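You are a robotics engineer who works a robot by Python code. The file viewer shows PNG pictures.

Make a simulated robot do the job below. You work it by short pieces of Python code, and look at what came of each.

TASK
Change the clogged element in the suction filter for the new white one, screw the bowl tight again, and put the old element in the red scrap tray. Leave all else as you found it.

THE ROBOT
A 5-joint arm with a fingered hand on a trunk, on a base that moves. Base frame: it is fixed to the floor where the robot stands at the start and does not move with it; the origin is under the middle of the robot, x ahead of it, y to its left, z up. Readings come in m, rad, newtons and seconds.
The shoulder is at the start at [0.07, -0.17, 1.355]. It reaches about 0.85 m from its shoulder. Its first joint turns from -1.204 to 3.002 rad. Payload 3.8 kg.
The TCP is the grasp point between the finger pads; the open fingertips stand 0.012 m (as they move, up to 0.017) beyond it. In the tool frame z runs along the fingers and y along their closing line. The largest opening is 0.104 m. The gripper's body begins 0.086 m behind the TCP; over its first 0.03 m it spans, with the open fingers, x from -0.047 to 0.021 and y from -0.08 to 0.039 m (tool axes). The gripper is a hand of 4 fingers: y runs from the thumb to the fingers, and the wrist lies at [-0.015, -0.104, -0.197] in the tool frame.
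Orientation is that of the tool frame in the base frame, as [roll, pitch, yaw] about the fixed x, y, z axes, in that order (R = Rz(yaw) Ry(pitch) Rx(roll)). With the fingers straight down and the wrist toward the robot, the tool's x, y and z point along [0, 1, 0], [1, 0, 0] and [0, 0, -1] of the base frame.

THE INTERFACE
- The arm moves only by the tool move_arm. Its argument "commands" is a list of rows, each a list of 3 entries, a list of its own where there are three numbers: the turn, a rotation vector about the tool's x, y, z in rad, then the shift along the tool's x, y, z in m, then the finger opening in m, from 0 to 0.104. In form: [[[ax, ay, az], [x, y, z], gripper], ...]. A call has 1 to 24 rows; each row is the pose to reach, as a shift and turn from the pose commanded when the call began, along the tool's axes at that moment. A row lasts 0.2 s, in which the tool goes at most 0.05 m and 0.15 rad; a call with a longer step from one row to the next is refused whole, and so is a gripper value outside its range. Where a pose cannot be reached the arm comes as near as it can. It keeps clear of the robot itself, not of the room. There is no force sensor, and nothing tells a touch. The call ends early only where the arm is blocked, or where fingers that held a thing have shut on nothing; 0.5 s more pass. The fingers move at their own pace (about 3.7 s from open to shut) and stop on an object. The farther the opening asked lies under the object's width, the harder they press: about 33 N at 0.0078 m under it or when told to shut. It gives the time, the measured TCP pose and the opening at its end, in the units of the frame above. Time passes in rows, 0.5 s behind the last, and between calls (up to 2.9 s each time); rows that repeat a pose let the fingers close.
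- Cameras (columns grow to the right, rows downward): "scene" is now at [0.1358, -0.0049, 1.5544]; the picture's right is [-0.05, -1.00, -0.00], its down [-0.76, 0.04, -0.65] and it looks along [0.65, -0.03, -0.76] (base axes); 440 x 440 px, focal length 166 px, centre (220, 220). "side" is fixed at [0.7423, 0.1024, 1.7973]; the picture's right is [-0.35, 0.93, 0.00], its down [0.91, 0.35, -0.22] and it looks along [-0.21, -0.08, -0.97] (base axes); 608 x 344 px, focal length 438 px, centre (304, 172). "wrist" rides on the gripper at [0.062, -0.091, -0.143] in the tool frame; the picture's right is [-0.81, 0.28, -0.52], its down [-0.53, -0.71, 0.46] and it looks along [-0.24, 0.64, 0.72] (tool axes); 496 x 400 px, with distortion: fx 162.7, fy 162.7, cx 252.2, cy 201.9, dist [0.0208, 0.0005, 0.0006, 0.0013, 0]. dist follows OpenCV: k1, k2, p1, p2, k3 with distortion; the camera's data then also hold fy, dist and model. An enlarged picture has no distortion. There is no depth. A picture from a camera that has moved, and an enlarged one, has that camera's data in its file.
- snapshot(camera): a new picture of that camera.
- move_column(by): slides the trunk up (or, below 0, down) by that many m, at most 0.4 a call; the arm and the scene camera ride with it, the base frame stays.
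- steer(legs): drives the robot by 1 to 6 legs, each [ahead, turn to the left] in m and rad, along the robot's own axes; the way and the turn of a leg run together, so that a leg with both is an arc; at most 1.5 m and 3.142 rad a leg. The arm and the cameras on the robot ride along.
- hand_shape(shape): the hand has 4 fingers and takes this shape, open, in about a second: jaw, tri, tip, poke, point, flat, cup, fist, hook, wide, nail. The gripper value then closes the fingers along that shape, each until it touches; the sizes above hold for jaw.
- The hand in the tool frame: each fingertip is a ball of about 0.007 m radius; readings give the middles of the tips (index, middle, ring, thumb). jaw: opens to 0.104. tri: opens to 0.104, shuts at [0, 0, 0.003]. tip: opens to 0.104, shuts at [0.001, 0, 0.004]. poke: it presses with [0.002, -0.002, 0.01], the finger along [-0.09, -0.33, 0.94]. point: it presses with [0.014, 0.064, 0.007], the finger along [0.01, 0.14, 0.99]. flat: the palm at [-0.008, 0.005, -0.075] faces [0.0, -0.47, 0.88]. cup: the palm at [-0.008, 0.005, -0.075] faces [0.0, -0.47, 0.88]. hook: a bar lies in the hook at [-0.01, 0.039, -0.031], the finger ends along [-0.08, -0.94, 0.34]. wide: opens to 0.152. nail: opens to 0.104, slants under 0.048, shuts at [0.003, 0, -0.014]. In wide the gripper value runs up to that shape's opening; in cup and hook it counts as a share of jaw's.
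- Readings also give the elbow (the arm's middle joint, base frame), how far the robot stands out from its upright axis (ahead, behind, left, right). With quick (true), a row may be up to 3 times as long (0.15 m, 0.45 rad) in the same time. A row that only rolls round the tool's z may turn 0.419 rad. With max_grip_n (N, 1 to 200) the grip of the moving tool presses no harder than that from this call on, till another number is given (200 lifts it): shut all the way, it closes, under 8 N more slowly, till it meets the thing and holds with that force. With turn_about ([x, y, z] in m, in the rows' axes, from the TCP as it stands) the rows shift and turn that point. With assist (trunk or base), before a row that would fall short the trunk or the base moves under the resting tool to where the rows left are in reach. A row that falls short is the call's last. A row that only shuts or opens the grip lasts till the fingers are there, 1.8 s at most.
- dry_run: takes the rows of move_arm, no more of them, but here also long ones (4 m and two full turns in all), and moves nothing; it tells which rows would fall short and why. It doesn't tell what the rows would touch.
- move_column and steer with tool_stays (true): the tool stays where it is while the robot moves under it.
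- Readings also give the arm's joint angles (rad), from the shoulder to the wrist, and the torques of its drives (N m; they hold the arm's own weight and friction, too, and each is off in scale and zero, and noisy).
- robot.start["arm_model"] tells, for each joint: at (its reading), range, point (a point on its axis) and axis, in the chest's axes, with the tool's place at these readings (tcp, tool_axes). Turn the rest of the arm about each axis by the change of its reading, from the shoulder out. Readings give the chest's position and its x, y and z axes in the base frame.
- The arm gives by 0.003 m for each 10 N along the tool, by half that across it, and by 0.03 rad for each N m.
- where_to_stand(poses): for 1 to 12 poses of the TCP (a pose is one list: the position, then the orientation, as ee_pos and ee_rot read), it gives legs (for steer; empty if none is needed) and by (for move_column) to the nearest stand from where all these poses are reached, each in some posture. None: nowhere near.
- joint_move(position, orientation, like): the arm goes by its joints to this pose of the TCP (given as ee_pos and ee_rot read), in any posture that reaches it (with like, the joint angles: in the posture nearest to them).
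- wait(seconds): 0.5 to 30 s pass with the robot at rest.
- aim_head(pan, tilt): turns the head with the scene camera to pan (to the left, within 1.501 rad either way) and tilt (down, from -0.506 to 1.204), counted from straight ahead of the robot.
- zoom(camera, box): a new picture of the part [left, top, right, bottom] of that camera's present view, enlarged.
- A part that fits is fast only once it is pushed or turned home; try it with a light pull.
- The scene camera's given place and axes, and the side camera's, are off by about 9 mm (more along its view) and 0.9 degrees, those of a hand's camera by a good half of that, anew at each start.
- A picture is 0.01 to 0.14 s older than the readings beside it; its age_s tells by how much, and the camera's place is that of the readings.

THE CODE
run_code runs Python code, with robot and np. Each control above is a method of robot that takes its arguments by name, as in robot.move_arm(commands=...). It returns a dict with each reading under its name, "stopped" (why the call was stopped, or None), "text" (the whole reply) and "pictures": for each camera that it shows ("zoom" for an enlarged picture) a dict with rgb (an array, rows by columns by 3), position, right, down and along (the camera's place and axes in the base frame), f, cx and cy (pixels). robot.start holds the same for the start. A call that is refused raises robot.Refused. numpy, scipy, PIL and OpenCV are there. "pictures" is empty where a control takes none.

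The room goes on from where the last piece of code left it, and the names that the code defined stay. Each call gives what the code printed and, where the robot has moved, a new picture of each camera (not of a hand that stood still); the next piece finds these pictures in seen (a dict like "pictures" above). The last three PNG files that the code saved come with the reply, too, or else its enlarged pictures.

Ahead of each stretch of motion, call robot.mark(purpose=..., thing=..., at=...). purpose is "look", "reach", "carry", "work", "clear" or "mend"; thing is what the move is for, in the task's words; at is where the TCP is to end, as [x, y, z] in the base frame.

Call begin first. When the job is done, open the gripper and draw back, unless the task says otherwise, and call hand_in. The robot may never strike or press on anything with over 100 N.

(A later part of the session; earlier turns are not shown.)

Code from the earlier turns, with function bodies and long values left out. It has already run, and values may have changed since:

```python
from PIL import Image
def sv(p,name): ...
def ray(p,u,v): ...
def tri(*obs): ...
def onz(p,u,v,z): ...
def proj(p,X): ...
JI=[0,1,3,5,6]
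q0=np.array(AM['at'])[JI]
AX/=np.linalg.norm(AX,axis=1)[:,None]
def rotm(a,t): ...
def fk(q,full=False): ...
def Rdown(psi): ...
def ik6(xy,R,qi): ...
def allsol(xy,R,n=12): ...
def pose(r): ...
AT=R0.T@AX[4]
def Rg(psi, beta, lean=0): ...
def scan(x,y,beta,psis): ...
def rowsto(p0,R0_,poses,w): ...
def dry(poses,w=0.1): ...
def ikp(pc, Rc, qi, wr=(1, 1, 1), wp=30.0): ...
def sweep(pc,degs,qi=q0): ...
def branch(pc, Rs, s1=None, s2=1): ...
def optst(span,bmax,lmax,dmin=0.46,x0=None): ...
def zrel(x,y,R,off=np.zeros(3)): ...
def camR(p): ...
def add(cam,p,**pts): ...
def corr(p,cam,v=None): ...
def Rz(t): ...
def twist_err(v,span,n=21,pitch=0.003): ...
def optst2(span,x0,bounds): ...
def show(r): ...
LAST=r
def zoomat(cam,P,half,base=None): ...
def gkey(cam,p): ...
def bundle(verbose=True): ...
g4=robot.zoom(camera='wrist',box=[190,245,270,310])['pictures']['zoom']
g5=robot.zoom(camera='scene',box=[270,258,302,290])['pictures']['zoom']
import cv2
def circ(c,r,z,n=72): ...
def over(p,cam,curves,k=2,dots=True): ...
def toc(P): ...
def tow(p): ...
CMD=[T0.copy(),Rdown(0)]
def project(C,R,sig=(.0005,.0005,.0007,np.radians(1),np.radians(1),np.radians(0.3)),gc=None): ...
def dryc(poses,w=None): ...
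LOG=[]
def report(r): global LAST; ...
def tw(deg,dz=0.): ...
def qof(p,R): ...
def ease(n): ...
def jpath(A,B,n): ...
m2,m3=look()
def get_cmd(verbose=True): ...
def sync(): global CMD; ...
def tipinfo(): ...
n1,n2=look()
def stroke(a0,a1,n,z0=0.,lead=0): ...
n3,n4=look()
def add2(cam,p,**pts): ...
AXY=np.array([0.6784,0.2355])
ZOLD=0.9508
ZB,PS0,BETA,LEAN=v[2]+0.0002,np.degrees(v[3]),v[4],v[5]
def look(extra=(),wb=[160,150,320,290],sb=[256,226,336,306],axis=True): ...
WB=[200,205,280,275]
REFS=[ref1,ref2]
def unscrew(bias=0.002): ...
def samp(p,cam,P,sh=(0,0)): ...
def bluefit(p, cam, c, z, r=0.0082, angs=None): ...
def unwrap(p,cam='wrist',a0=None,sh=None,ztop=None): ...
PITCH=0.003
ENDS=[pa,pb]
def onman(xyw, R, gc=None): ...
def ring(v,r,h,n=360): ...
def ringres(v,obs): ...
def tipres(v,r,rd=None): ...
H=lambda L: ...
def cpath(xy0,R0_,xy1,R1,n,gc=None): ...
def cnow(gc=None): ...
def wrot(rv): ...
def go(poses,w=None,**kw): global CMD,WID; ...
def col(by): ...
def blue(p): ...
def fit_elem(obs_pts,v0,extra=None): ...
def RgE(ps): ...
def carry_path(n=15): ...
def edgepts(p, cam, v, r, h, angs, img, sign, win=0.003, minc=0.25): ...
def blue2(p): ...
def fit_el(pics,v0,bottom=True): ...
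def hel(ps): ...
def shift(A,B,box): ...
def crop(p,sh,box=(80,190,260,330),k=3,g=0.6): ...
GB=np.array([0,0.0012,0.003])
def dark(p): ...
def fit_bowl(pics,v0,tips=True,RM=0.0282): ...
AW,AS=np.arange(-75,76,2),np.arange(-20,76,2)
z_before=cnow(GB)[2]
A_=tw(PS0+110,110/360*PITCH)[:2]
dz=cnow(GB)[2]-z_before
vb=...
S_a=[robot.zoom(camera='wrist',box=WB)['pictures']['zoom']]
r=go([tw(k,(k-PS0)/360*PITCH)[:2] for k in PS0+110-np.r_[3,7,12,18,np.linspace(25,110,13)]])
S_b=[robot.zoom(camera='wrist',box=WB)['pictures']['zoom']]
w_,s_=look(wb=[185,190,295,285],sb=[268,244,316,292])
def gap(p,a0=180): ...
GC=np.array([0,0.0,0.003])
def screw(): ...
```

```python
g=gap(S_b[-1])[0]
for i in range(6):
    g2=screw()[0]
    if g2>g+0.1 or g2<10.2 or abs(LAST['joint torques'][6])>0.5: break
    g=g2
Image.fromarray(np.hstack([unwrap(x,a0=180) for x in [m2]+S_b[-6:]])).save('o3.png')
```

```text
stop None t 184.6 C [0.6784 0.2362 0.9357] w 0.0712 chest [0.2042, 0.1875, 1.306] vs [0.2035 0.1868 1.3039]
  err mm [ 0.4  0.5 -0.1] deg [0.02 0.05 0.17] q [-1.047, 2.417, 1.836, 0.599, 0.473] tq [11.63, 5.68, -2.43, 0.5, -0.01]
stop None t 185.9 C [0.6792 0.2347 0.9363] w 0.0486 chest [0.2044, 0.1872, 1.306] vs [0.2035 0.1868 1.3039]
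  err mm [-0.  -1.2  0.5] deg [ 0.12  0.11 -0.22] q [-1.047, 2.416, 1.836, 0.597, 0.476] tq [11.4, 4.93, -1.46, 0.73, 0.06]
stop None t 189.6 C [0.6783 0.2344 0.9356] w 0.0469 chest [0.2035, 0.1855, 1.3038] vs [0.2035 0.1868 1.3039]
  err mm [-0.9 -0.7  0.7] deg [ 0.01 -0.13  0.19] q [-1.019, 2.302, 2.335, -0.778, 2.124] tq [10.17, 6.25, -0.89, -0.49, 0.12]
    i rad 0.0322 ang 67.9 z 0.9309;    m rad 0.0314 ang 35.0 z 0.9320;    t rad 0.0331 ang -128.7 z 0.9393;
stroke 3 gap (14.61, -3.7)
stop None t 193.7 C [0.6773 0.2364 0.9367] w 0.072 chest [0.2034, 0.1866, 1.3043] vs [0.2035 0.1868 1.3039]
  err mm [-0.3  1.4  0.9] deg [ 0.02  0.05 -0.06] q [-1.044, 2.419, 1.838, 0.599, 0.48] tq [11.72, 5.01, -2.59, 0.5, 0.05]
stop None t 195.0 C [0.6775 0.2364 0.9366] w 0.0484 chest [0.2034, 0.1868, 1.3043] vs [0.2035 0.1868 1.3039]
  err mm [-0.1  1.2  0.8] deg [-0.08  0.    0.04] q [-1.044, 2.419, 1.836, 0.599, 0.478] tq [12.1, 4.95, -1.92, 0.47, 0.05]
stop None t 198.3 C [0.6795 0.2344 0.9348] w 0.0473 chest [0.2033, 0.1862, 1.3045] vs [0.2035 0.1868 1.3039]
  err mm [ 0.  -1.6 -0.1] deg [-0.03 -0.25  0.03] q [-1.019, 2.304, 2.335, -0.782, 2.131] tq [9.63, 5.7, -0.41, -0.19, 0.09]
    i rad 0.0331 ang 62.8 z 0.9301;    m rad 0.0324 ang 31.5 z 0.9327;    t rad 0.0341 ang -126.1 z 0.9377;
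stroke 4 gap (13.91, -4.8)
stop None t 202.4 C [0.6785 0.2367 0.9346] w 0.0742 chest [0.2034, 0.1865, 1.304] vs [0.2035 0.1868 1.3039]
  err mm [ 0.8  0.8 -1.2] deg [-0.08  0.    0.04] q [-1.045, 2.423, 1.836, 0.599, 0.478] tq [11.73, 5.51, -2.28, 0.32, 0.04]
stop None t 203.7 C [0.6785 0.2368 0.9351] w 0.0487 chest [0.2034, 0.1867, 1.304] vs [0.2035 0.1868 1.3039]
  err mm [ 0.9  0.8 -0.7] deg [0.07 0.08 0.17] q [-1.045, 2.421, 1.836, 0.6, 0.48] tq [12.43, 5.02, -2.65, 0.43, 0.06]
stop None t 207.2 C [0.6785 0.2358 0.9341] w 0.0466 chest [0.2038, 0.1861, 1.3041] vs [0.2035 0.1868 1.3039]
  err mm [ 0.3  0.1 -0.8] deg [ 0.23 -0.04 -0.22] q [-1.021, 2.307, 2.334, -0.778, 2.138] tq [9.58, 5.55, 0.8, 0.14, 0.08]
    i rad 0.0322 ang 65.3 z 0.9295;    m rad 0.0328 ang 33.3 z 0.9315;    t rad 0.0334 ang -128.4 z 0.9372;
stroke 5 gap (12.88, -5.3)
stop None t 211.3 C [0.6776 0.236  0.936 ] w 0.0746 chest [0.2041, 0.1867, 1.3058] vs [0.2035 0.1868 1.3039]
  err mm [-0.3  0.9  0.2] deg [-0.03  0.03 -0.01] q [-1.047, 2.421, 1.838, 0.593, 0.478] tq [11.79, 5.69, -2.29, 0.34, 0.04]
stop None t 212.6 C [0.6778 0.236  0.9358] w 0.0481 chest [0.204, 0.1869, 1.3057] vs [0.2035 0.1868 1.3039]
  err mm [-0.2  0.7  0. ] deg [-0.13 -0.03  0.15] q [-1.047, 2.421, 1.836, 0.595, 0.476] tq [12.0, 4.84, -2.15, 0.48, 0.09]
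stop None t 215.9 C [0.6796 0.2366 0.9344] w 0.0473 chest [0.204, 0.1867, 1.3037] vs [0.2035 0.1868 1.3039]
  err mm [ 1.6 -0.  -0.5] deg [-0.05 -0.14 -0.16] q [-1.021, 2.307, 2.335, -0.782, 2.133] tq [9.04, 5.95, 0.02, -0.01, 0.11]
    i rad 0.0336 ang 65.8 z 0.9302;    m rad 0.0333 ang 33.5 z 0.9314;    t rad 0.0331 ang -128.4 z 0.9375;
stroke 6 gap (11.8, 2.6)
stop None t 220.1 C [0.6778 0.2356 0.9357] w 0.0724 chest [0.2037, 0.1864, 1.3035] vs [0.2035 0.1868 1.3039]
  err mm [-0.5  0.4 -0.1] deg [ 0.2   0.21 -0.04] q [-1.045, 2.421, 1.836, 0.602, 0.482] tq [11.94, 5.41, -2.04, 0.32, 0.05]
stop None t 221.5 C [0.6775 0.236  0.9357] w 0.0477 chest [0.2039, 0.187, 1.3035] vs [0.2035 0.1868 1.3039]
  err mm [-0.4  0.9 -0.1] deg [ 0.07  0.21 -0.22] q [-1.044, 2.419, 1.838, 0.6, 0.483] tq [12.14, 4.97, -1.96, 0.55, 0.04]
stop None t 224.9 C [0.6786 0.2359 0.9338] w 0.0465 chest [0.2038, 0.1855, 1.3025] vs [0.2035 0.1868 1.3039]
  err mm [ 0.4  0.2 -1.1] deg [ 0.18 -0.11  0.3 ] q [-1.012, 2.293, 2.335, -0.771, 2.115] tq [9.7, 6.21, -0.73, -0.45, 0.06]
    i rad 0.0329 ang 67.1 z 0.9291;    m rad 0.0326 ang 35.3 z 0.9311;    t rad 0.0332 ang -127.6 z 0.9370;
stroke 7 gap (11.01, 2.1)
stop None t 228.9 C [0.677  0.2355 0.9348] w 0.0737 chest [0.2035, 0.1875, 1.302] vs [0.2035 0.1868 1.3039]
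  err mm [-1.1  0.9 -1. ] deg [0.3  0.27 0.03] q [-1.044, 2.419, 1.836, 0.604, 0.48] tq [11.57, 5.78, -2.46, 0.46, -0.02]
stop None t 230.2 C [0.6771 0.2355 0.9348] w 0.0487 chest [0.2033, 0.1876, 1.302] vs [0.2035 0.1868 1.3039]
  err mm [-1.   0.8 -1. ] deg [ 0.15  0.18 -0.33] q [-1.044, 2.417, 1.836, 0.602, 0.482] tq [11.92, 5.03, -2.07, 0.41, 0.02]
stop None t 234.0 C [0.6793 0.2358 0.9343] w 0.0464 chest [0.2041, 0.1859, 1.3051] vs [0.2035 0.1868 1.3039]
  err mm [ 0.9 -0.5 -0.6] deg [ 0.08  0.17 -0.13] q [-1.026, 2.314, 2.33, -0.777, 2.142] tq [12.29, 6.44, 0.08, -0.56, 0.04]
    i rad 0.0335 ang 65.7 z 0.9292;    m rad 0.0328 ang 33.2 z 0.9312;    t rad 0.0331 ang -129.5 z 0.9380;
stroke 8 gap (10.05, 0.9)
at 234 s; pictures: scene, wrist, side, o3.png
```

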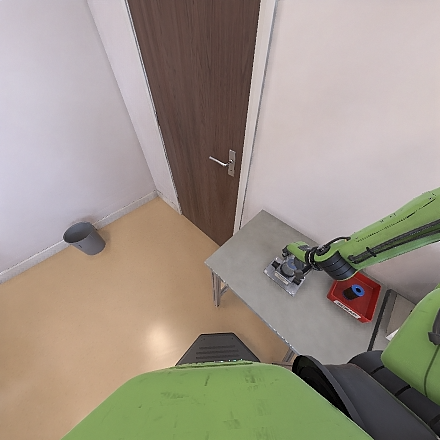

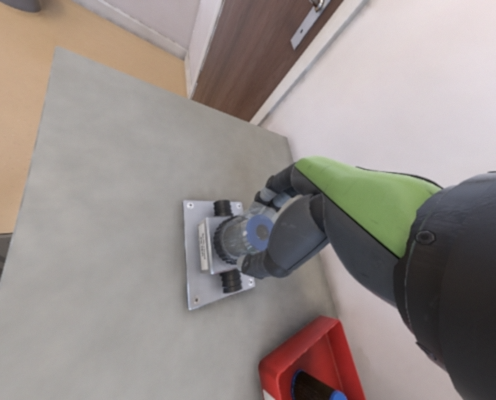

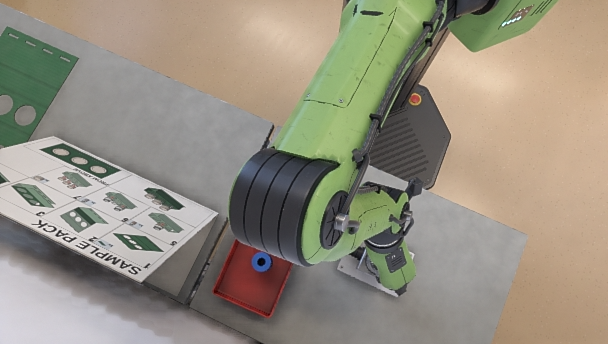

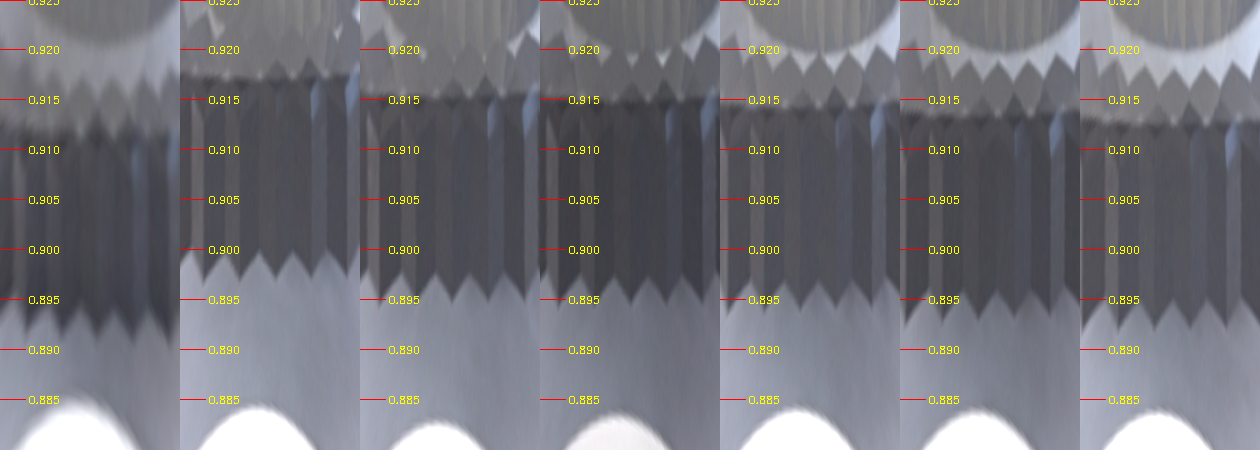

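```python
screw()
go([tuple(CMD)]+stroke(PS0,PS0+110,14),[0.062]+[0.072]*14)
r=go([tuple(CMD)],0.03,max_grip_n=33);print(r['fingertips'])
T_a=robot.zoom(camera='wrist',box=WB)['pictures']['zoom'];TT=[T_a]
def wrench(r):
    # twist about the vertical left over after the roll joint's share; rough
    return r['joint torques'][6]
cur=PS0+110
def tighten(to,n):
    global cur
    r=go(stroke(cur,to,n));cur=to;print(r['fingertips']);tipinfo()
    TT.append(robot.zoom(camera='wrist',box=WB)['pictures']['zoom'])
    print('  hand angle',round(cur,1),'roll torque',r['joint torques'][6],'collar shift in hand',shift(T_a,TT[-1],(92,130,140,280)))
tighten(PS0+40,10)
Image.fromarray(np.hstack([x['rgb'] for x in TT]).astype(np.uint8)).save('o3.png')
```

```text
stop None t 238.8 C [0.6788 0.2358 0.9358] w 0.0737 chest [0.2021, 0.1855, 1.3045] vs [0.2035 0.1868 1.3039]
  err mm [ 0.4 -0.1  0. ] deg [-0.07 -0.13 -0.02] q [-1.045, 2.419, 1.841, 0.59, 0.478] tq [12.2, 5.25, -2.55, 0.48, 0.05]
stop None t 240.1 C [0.679  0.2358 0.9357] w 0.0486 chest [0.2021, 0.1859, 1.3044] vs [0.2035 0.1868 1.3039]
  err mm [ 0.6 -0.2 -0.1] deg [ 0.03 -0.07 -0.12] q [-1.045, 2.417, 1.838, 0.595, 0.478] tq [12.25, 5.12, -2.46, 0.29, 0.01]
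stop None t 243.5 C [0.6796 0.2349 0.9348] w 0.0474 chest [0.2023, 0.1851, 1.3044] vs [0.2035 0.1868 1.3039]
  err mm [ 0.5 -1.3 -0.1] deg [0.22 0.01 0.  ] q [-1.019, 2.304, 2.33, -0.771, 2.133] tq [10.35, 6.35, -0.58, -0.67, 0.08]
    i rad 0.0331 ang 64.5 z 0.9303;    m rad 0.0333 ang 32.2 z 0.9326;    t rad 0.0337 ang -126.7 z 0.9377;
stroke 9 gap (9.1, -0.2)
stop None t 247.6 C [0.6783 0.2366 0.9358] w 0.0739 chest [0.2022, 0.1858, 1.304] vs [0.2035 0.1868 1.3039]
  err mm [0.6 0.8 0. ] deg [-0.16  0.15  0.1 ] q [-1.045, 2.426, 1.836, 0.599, 0.482] tq [11.7, 5.18, -2.53, 0.38, 0.04]
stop None t 248.9 C [0.6784 0.2361 0.9354] w 0.0428 chest [0.2023, 0.1858, 1.304] vs [0.2035 0.1868 1.3039]
  err mm [ 0.3  0.4 -0.4] deg [-0.08  0.26  0.11] q [-1.047, 2.424, 1.834, 0.6, 0.483] tq [12.19, 5.3, -2.74, 0.49, 0.05]
[[0.0087, 0.0302, 0.004], [-0.0101, 0.0306, 0.0035], [-0.0247, -0.0072, -0.0605], [-0.001, -0.0326, 0.0031]]
stop None t 251.6 C [0.6781 0.235  0.9339] w 0.0402 chest [0.2026, 0.1856, 1.3043] vs [0.2035 0.1868 1.3039]
  err mm [-0.6 -0.3 -1.2] deg [ 0.18 -0.01  0.13] q [-0.916, 2.112, 2.178, -0.22, 1.351] tq [9.16, 7.16, -0.76, 0.21, 0.03]
[[0.0087, 0.0302, 0.004], [-0.0102, 0.0303, 0.0043], [-0.0241, -0.0047, -0.0646], [-0.001, -0.0326, 0.0031]]
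    i rad 0.0306 ang 107.1 z 0.9288;    m rad 0.0312 ang 71.6 z 0.9305;    t rad 0.0329 ang -88.4 z 0.9374;
  hand angle 48.3 roll torque 0.03 collar shift in hand [-0.12  0.43]
at 252 s; pictures: scene, wrist, side, o3.png
```

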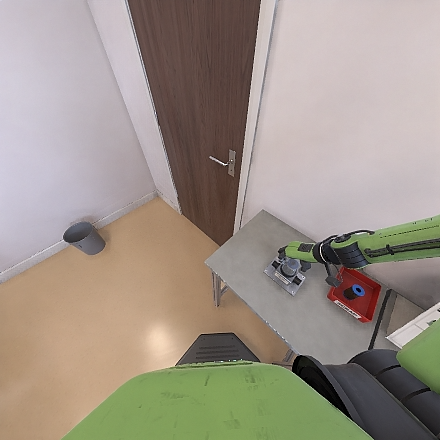

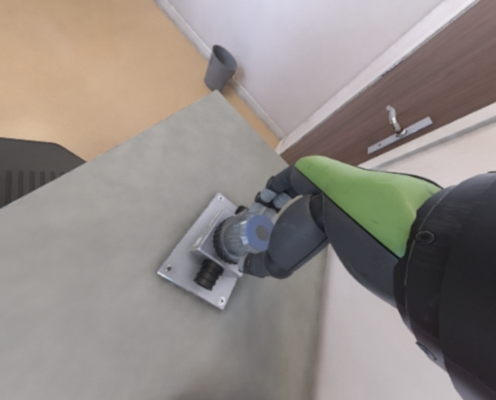

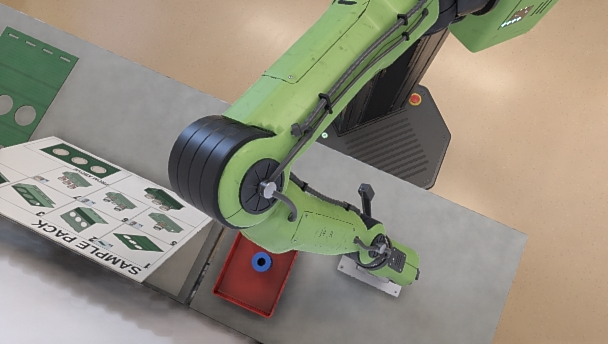

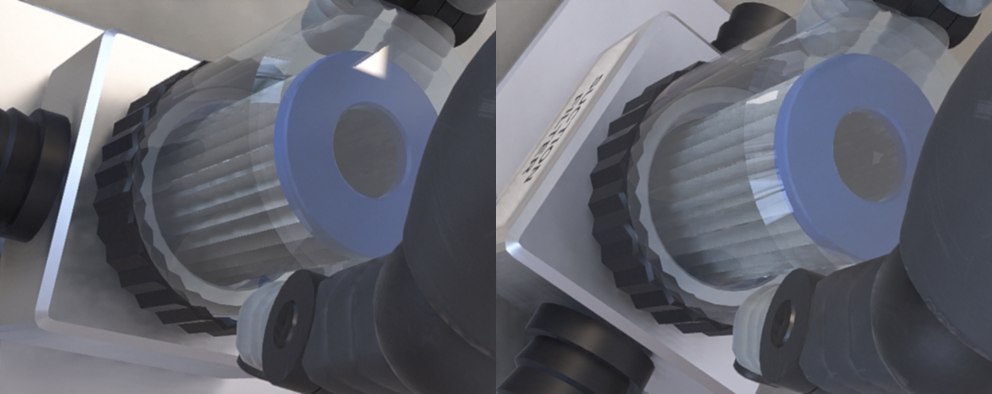

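```python
for to in (PS0+26,PS0+13,PS0):
    tighten(to,3)
    if abs(LAST['joint torques'][6])>0.3: break
Image.fromarray(np.hstack([x['rgb'] for x in TT[-3:]]).astype(np.uint8)).save('o3.png')
print(gap(TT[-1]))
```

```text
stop None t 252.6 C [0.6778 0.2348 0.9342] w 0.0394 chest [0.2053, 0.1872, 1.3032] vs [0.2035 0.1868 1.3039]
  err mm [-0.9 -0.1 -1.2] deg [ 0.54 -0.68  0.28] q [-0.929, 2.131, 2.239, -0.405, 1.576] tq [10.18, 7.29, -0.97, -0.53, 0.16]
[[0.0087, 0.0302, 0.004], [-0.0098, 0.0309, 0.0049], [-0.0241, -0.0047, -0.0646], [-0.0021, -0.0323, 0.0033]]
    i rad 0.0304 ang 93.7 z 0.9291;    m rad 0.0313 ang 58.8 z 0.9299;    t rad 0.0330 ang -100.5 z 0.9377;
  hand angle 34.3 roll torque 0.16 collar shift in hand [1.9  5.38]
stop None t 253.5 C [0.678  0.2345 0.9344] w 0.0391 chest [0.2044, 0.188, 1.3027] vs [0.2035 0.1868 1.3039]
  err mm [-1.  -0.5 -0.8] deg [ 0.62 -0.47  0.89] q [-0.958, 2.187, 2.286, -0.572, 1.815] tq [11.8, 6.8, -1.07, -1.17, 0.21]
[[0.0102, 0.031, 0.0038], [-0.0098, 0.0309, 0.0049], [-0.0241, -0.0047, -0.0646], [-0.0032, -0.0328, 0.0028]]
    i rad 0.0311 ang 82.8 z 0.9292;    m rad 0.0311 ang 45.4 z 0.9299;    t rad 0.0338 ang -110.3 z 0.9387;
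  hand angle 21.3 roll torque 0.21 collar shift in hand [1.9  5.64]
stop None t 254.5 C [0.6775 0.2357 0.9363] w 0.0373 chest [0.2049, 0.1891, 1.3045] vs [0.2035 0.1868 1.3039]
  err mm [-0.5  0.7  1.4] deg [0.83 0.17 1.89] q [-1.0, 2.257, 2.335, -0.74, 2.063] tq [18.34, 6.19, -3.9, -3.92, 0.23]
[[0.0111, 0.0296, 0.0037], [-0.0067, 0.0317, 0.005], [-0.0241, -0.0047, -0.0646], [-0.0079, -0.0325, 0.002]]
    i rad 0.0313 ang 74.4 z 0.9319;    m rad 0.0316 ang 41.2 z 0.9319;    t rad 0.0333 ang -115.7 z 0.9411;
  hand angle 8.3 roll torque 0.23 collar shift in hand [5.38 4.59]
(8.32, -0.8)
at 254 s; pictures: scene, wrist, side, o3.png
```

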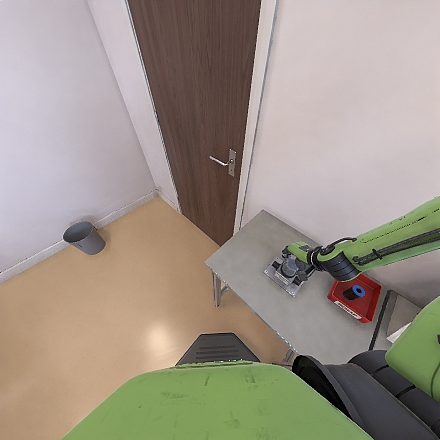

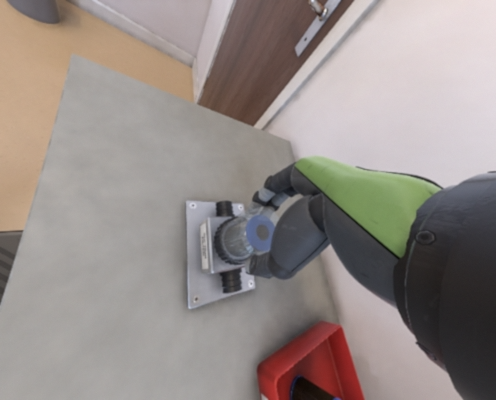

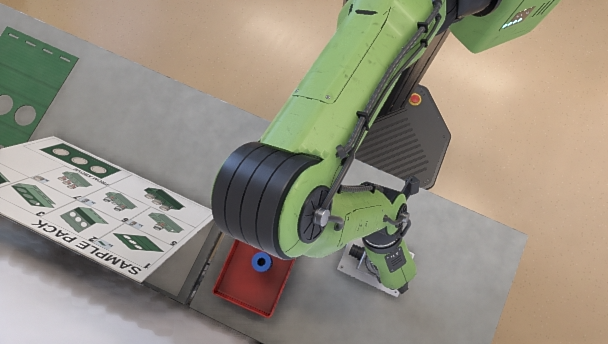

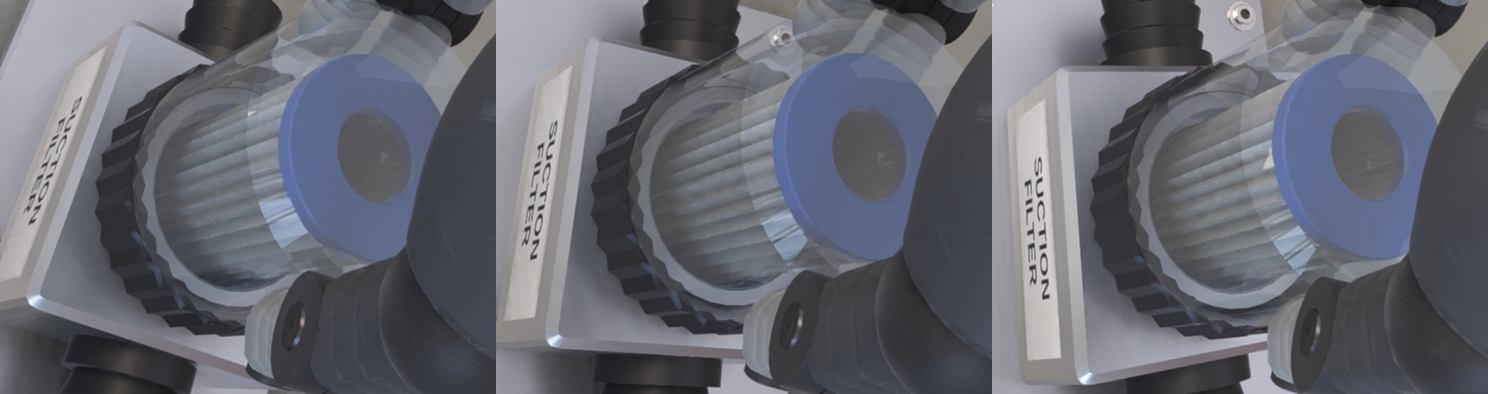

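```python
def phase(p,a0):
    sh=bluefit(p,'wrist',AXY,ZOLD);t=np.radians(a0+np.linspace(-33.75,33.75,271));zz=np.linspace(0.900,0.888,121)
    P=np.stack(np.broadcast_arrays(AXY[0]+0.0295*np.cos(t)[None],AXY[1]+0.0295*np.sin(t)[None],zz[:,None]),-1)
    g=np.log(cv2.GaussianBlur(samp(p,'wrist',P,sh).mean(-1).astype(np.float32),(0,0),2));zc=zz[6:-6][(g[12:]-g[:-12]).argmax(0)]
    zc=zc-np.polyval(np.polyfit(t,zc,2),t)
    amp={n:abs(np.sum(zc*np.exp(1j*n*t))) for n in range(26,40)};n=max(amp,key=amp.get)
    return n,round(float(np.degrees(np.angle(np.sum(zc*np.exp(1j*32*t)))/32)),1)
print([phase(x,205) for x in TT[1:]],'original',phase(m2,205),phase(n1,205),'after first 32 deg',phase(n3,205))
# gravity model from readings in free air
def regress(q):
    p,R,ps=fk(q,True);Rr=np.eye(3);ax=[];Rl=[]
    for i in range(5): ax.append(Rr@AX[i]);Rr=Rr@rotm(AX[i],q[i]-q0[i]);Rl.append(Rr)
    return p,R,ps,ax,Rl
def feats(q,i):
    p,R,ps,ax,Rl=regress(q);ez=np.array([0,0,1.]);vs=[ps[2]-ps[1],ps[3]-ps[2],R@AT][max(0,i-1):] if i<4 else []
    return [np.cross(ax[i],v)@ez for v in vs]+[1.]
free=[r for r,_,_,_ in LOG if r['width']>0.055 and not r['stopped']]
co=[np.linalg.lstsq(np.array([feats(np.array(r['joint angles'])[JI],i) for r in free]),np.array([r['joint torques'][JI[i]] for r in free]),rcond=None)[0] for i in range(5)]
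def twist_torque(r,ps):
    q=np.array(r['joint angles'])[JI];te=np.array(r['joint torques'])[JI]-[np.dot(feats(q,i),co[i]) for i in range(5)]
    p,R,pts,ax,_=regress(q);c=p+R@GC
    J=np.array([np.r_[np.cross(ax[i],c-pts[i]),ax[i]] for i in range(5)]).T;Wt=np.diag([100,100,100,1,1,10.])
    dq=np.linalg.lstsq(Wt@J,Wt@[0,0,0,0,0,1],rcond=None)[0]
    return round(float(te@dq),2),te.round(2).tolist(),(J@dq)[3:].round(2).tolist()
for r,_,_,_ in LOG[4:6]+LOG[-7:]: print(r['time'],twist_torque(r,0))
```

```text
[(31, 3.1), (31, 3.6), (31, 4.6), (32, -0.2)] original (31, -2.0) (32, -2.7) after first 32 deg (31, -1.3)
11.0 (0.31, [0.89, -0.31, -1.03, -0.47, -0.26], [-0.01, -0.13, 1.0])
13.4 (0.01, [1.69, 0.31, -2.16, -0.63, 0.12], [0.14, 0.08, 1.0])
243.5 (-0.31, [0.6, 0.36, 0.09, -0.25, 0.07], [-0.05, 0.21, 1.0])
247.6 (-0.02, [-0.1, -0.19, -0.19, -0.04, 0.03], [0.16, 0.09, 1.0])
248.9 (0.06, [0.4, -0.06, -0.4, 0.07, 0.04], [0.16, 0.09, 1.0])
251.6 (0.18, [0.32, -0.59, 0.26, 0.23, 0.02], [0.02, -0.12, 1.0])
252.6 (-0.2, [1.36, -0.24, -0.12, -0.39, 0.15], [-0.01, -0.1, 1.0])
253.5 (-0.32, [2.71, -0.24, -0.31, -0.91, 0.2], [-0.0, 0.02, 1.0])
254.5 (-0.39, [8.93, -0.16, -3.28, -3.54, 0.22], [-0.02, 0.14, 1.0])
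at 254 s; pictures: none, as the robot has not moved
```

```python
go([tuple(CMD)]+stroke(PS0,70,8),[0.062]+[0.07]*8)
P0=robot.zoom(camera='wrist',box=WB)['pictures']['zoom'];print('phase',phase(P0,225))
r=go([tuple(CMD)]*2,0.028,max_grip_n=45);print(r['fingertips']);tipinfo()
T_a=robot.zoom(camera='wrist',box=WB)['pictures']['zoom'];TT2=TT;TT=[T_a];cur=70.;print('phase',phase(T_a,225))
for to in (62,54):
    tighten(to,3);print('  phase',phase(TT[-1],225),twist_torque(LAST,0))
    if abs(LAST['joint torques'][6])>0.9: break
Image.fromarray(np.hstack([x['rgb'] for x in TT[-3:]]).astype(np.uint8)).save('o3.png')
Image.fromarray(np.hstack([unwrap(x,a0=225) for x in [P0]+TT])).save('o2.png')
```

```text
stop None t 257.8 C [0.6782 0.2349 0.9352] w 0.0686 chest [0.2033, 0.1865, 1.3042] vs [0.2035 0.1868 1.3039]
  err mm [-0.6 -0.3 -0.2] deg [ 0.15 -0.24  0.12] q [-0.93, 2.159, 2.065, 0.082, 1.063] tq [9.78, 7.04, -1.5, 0.08, 0.03]
phase (31, 2.4)
stop None t 259.3 C [0.6781 0.2347 0.935 ] w 0.0423 chest [0.2035, 0.1862, 1.3042] vs [0.2035 0.1868 1.3039]
  err mm [-0.8 -0.4 -0.4] deg [ 0.23 -0.2  -0.1 ] q [-0.93, 2.159, 2.066, 0.079, 1.066] tq [8.92, 7.47, -0.86, 0.23, -0.01]
[[0.0101, 0.0313, 0.0036], [-0.0101, 0.0308, 0.0039], [-0.0244, -0.0071, -0.0612], [0.0005, -0.033, 0.0035]]
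    i rad 0.0321 ang 131.0 z 0.9301;    m rad 0.0315 ang 94.1 z 0.9320;    t rad 0.0335 ang -69.9 z 0.9379;
phase (31, 2.5)
stop None t 260.3 C [0.6777 0.2355 0.9347] w 0.0403 chest [0.2028, 0.1862, 1.3044] vs [0.2035 0.1868 1.3039]
  err mm [-0.7  0.3 -0.3] deg [0.36 0.18 0.65] q [-0.922, 2.129, 2.1, -0.003, 1.155] tq [11.12, 7.23, -2.67, -0.6, 0.15]
[[0.0104, 0.0297, 0.0041], [-0.0096, 0.0321, 0.0043], [-0.0251, -0.0034, -0.067], [-0.0051, -0.0331, 0.0031]]
    i rad 0.0315 ang 125.0 z 0.9297;    m rad 0.0333 ang 89.0 z 0.9312;    t rad 0.0330 ang -67.8 z 0.9384;
  hand angle 62 roll torque 0.15 collar shift in hand [ 8.76 -0.58]
  phase (31, 1.6) (-0.5, [2.0, -0.44, -1.41, -0.71, 0.14], [-0.11, 0.02, 1.0])
stop None t 261.4 C [0.6741 0.2349 0.9347] w 0.0388 chest [0.2029, 0.1862, 1.3044] vs [0.2035 0.1868 1.3039]
  err mm [-3.7  2.2 -0.3] deg [0.75 0.32 1.63] q [-0.916, 2.108, 2.142, -0.106, 1.244] tq [11.27, 6.93, -3.72, -1.42, 0.61]
[[0.0108, 0.0287, 0.0045], [-0.0082, 0.0321, 0.004], [-0.0251, -0.0034, -0.067], [-0.0084, -0.033, 0.0018]]
    i rad 0.0320 ang 125.4 z 0.9295;    m rad 0.0321 ang 90.5 z 0.9314;    t rad 0.0330 ang -75.6 z 0.9399;
  hand angle 54 roll torque 0.61 collar shift in hand [12.23 22.18]
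  phase (31, 2.2) (-1.02, [2.4, -0.84, -2.62, -1.48, 0.6], [0.01, -0.01, 1.0])
at 261 s; pictures: scene, wrist, side, o3.png, o2.png
```

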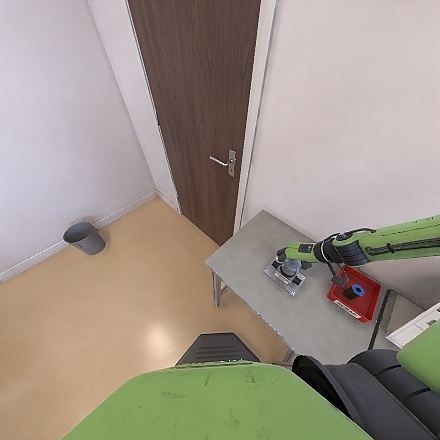

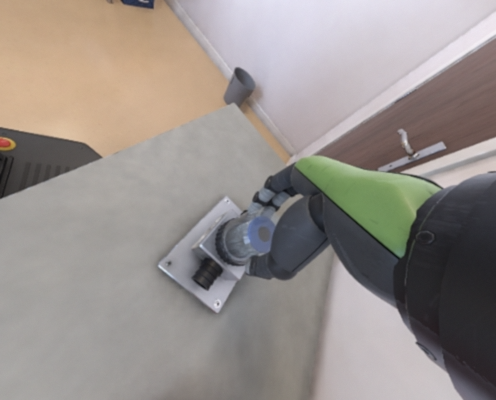

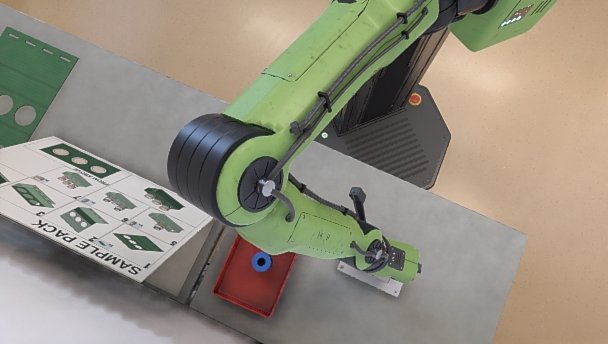

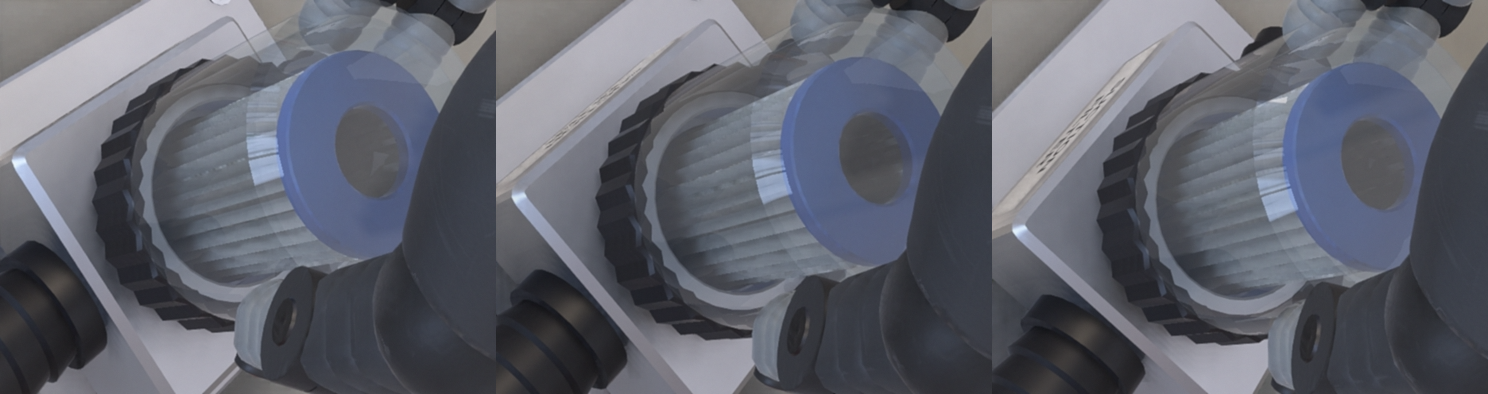

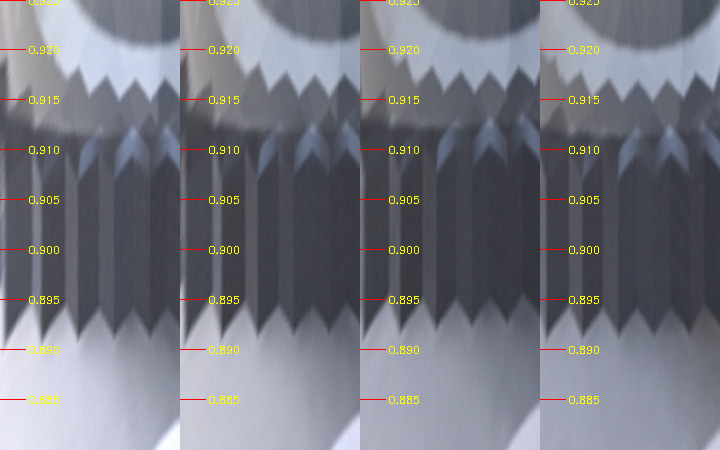

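```python
robot.mark(purpose='clear',thing='bowl',at=[*AXY.tolist(),1.075])
r=go([tuple(CMD)]*2,[0.07,0.102]);print(r['fingertips'])
assert r['width']>0.09
F0=robot.zoom(camera='wrist',box=WB)['pictures']['zoom'];print('phase',phase(F0,225))
r=col(0.035);r=col(0.10)
f1=robot.zoom(camera='scene',box=[250,235,370,345])['pictures']['zoom']
f2=robot.zoom(camera='scene',box=[258,264,298,304])['pictures']['zoom']
f3=robot.zoom(camera='wrist',box=[145,220,255,315])['pictures']['zoom']
vf=fit_bowl([(f3,'wrist',AW),(f2,'scene',AW)],[*AXY,0.889,0,0],tips=False);print('final collar',vf[:3].round(4))
vi=fit_bowl([(g4,'wrist',AW),(g5,'scene',AW)],[*AXY,0.889,0,0],tips=False);print('initial collar',vi[:3].round(4))
```

```text
stop None t 263.1 C [0.6791 0.2365 0.9342] w 0.0981 chest [0.2022, 0.1855, 1.3044] vs [0.2035 0.1868 1.3039]
  err mm [ 1.1  0.1 -0.8] deg [ 0.07  0.24 -0.2 ] q [-0.918, 2.115, 2.149, -0.141, 1.272] tq [8.91, 7.84, -1.14, 0.04, 0.0]
[[0.0082, 0.0527, 0.005], [-0.0077, 0.058, 0.0047], [-0.0252, -0.0073, -0.0547], [0.0, -0.0578, 0.0025]]
phase (31, 1.5)
stop None t 264.2 C [0.6788 0.2347 0.9693] w 0.0977 chest [0.2042, 0.1863, 1.3403] vs [0.2035 0.1868 1.3389]
  err mm [-0.3 -1.  -0.7] deg [ 0.07  0.24 -0.2 ] q [-0.92, 2.112, 2.149, -0.141, 1.269] tq [9.37, 8.09, -0.99, 0.07, 0.04]
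stop None t 265.9 C [0.6779 0.2345 1.0689] w 0.0977 chest [0.2033, 0.1871, 1.4388] vs [0.2035 0.1868 1.4389]
  err mm [-1.1 -0.6 -1.1] deg [ 0.07  0.24 -0.2 ] q [-0.918, 2.114, 2.15, -0.143, 1.271] tq [9.4, 8.07, -0.68, 0.02, 0.06]
n [76, 69] res 0.0003 [np.float64(5e-05), np.float64(0.00013)]
final collar [0.6795 0.2355 0.8885]
n [76, 72] res 0.0003 [np.float64(6e-05), np.float64(0.00013)]
initial collar [0.6794 0.2355 0.8877]
at 266 s; pictures: scene, wrist, side, 521_zoom.png, 522_zoom.png, 523_zoom.png
```

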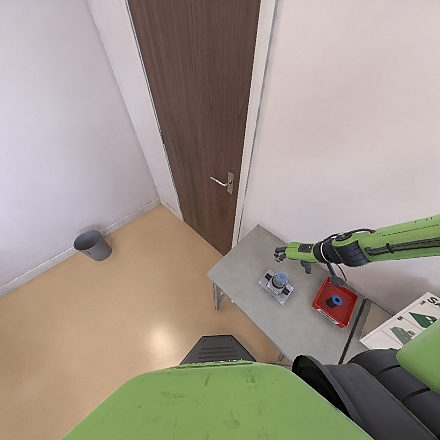

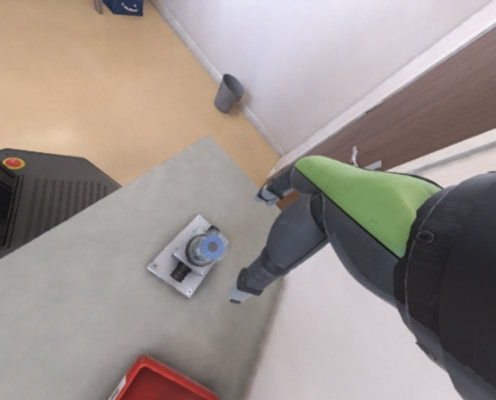

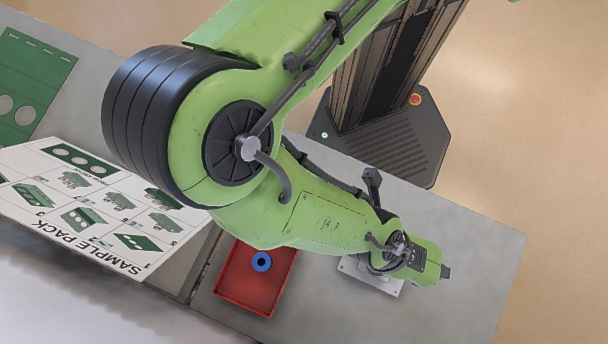

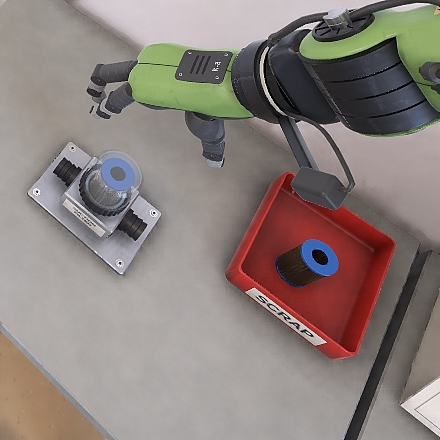

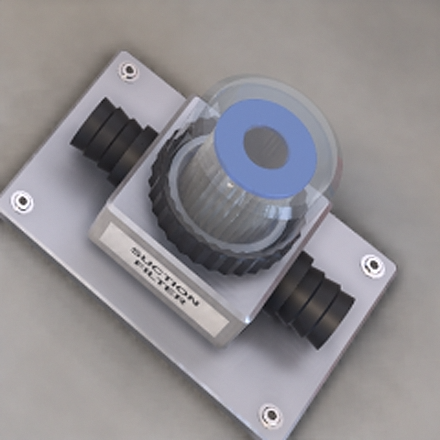

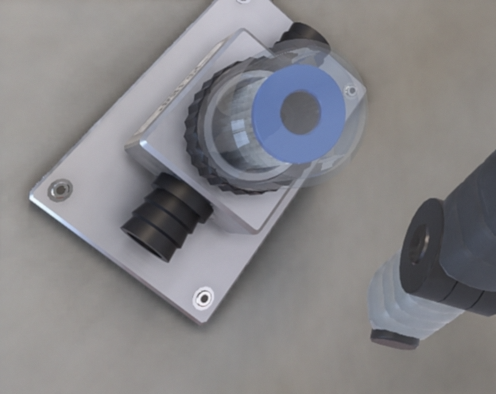

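Request:
hand_in()

```text
Handed in.
```

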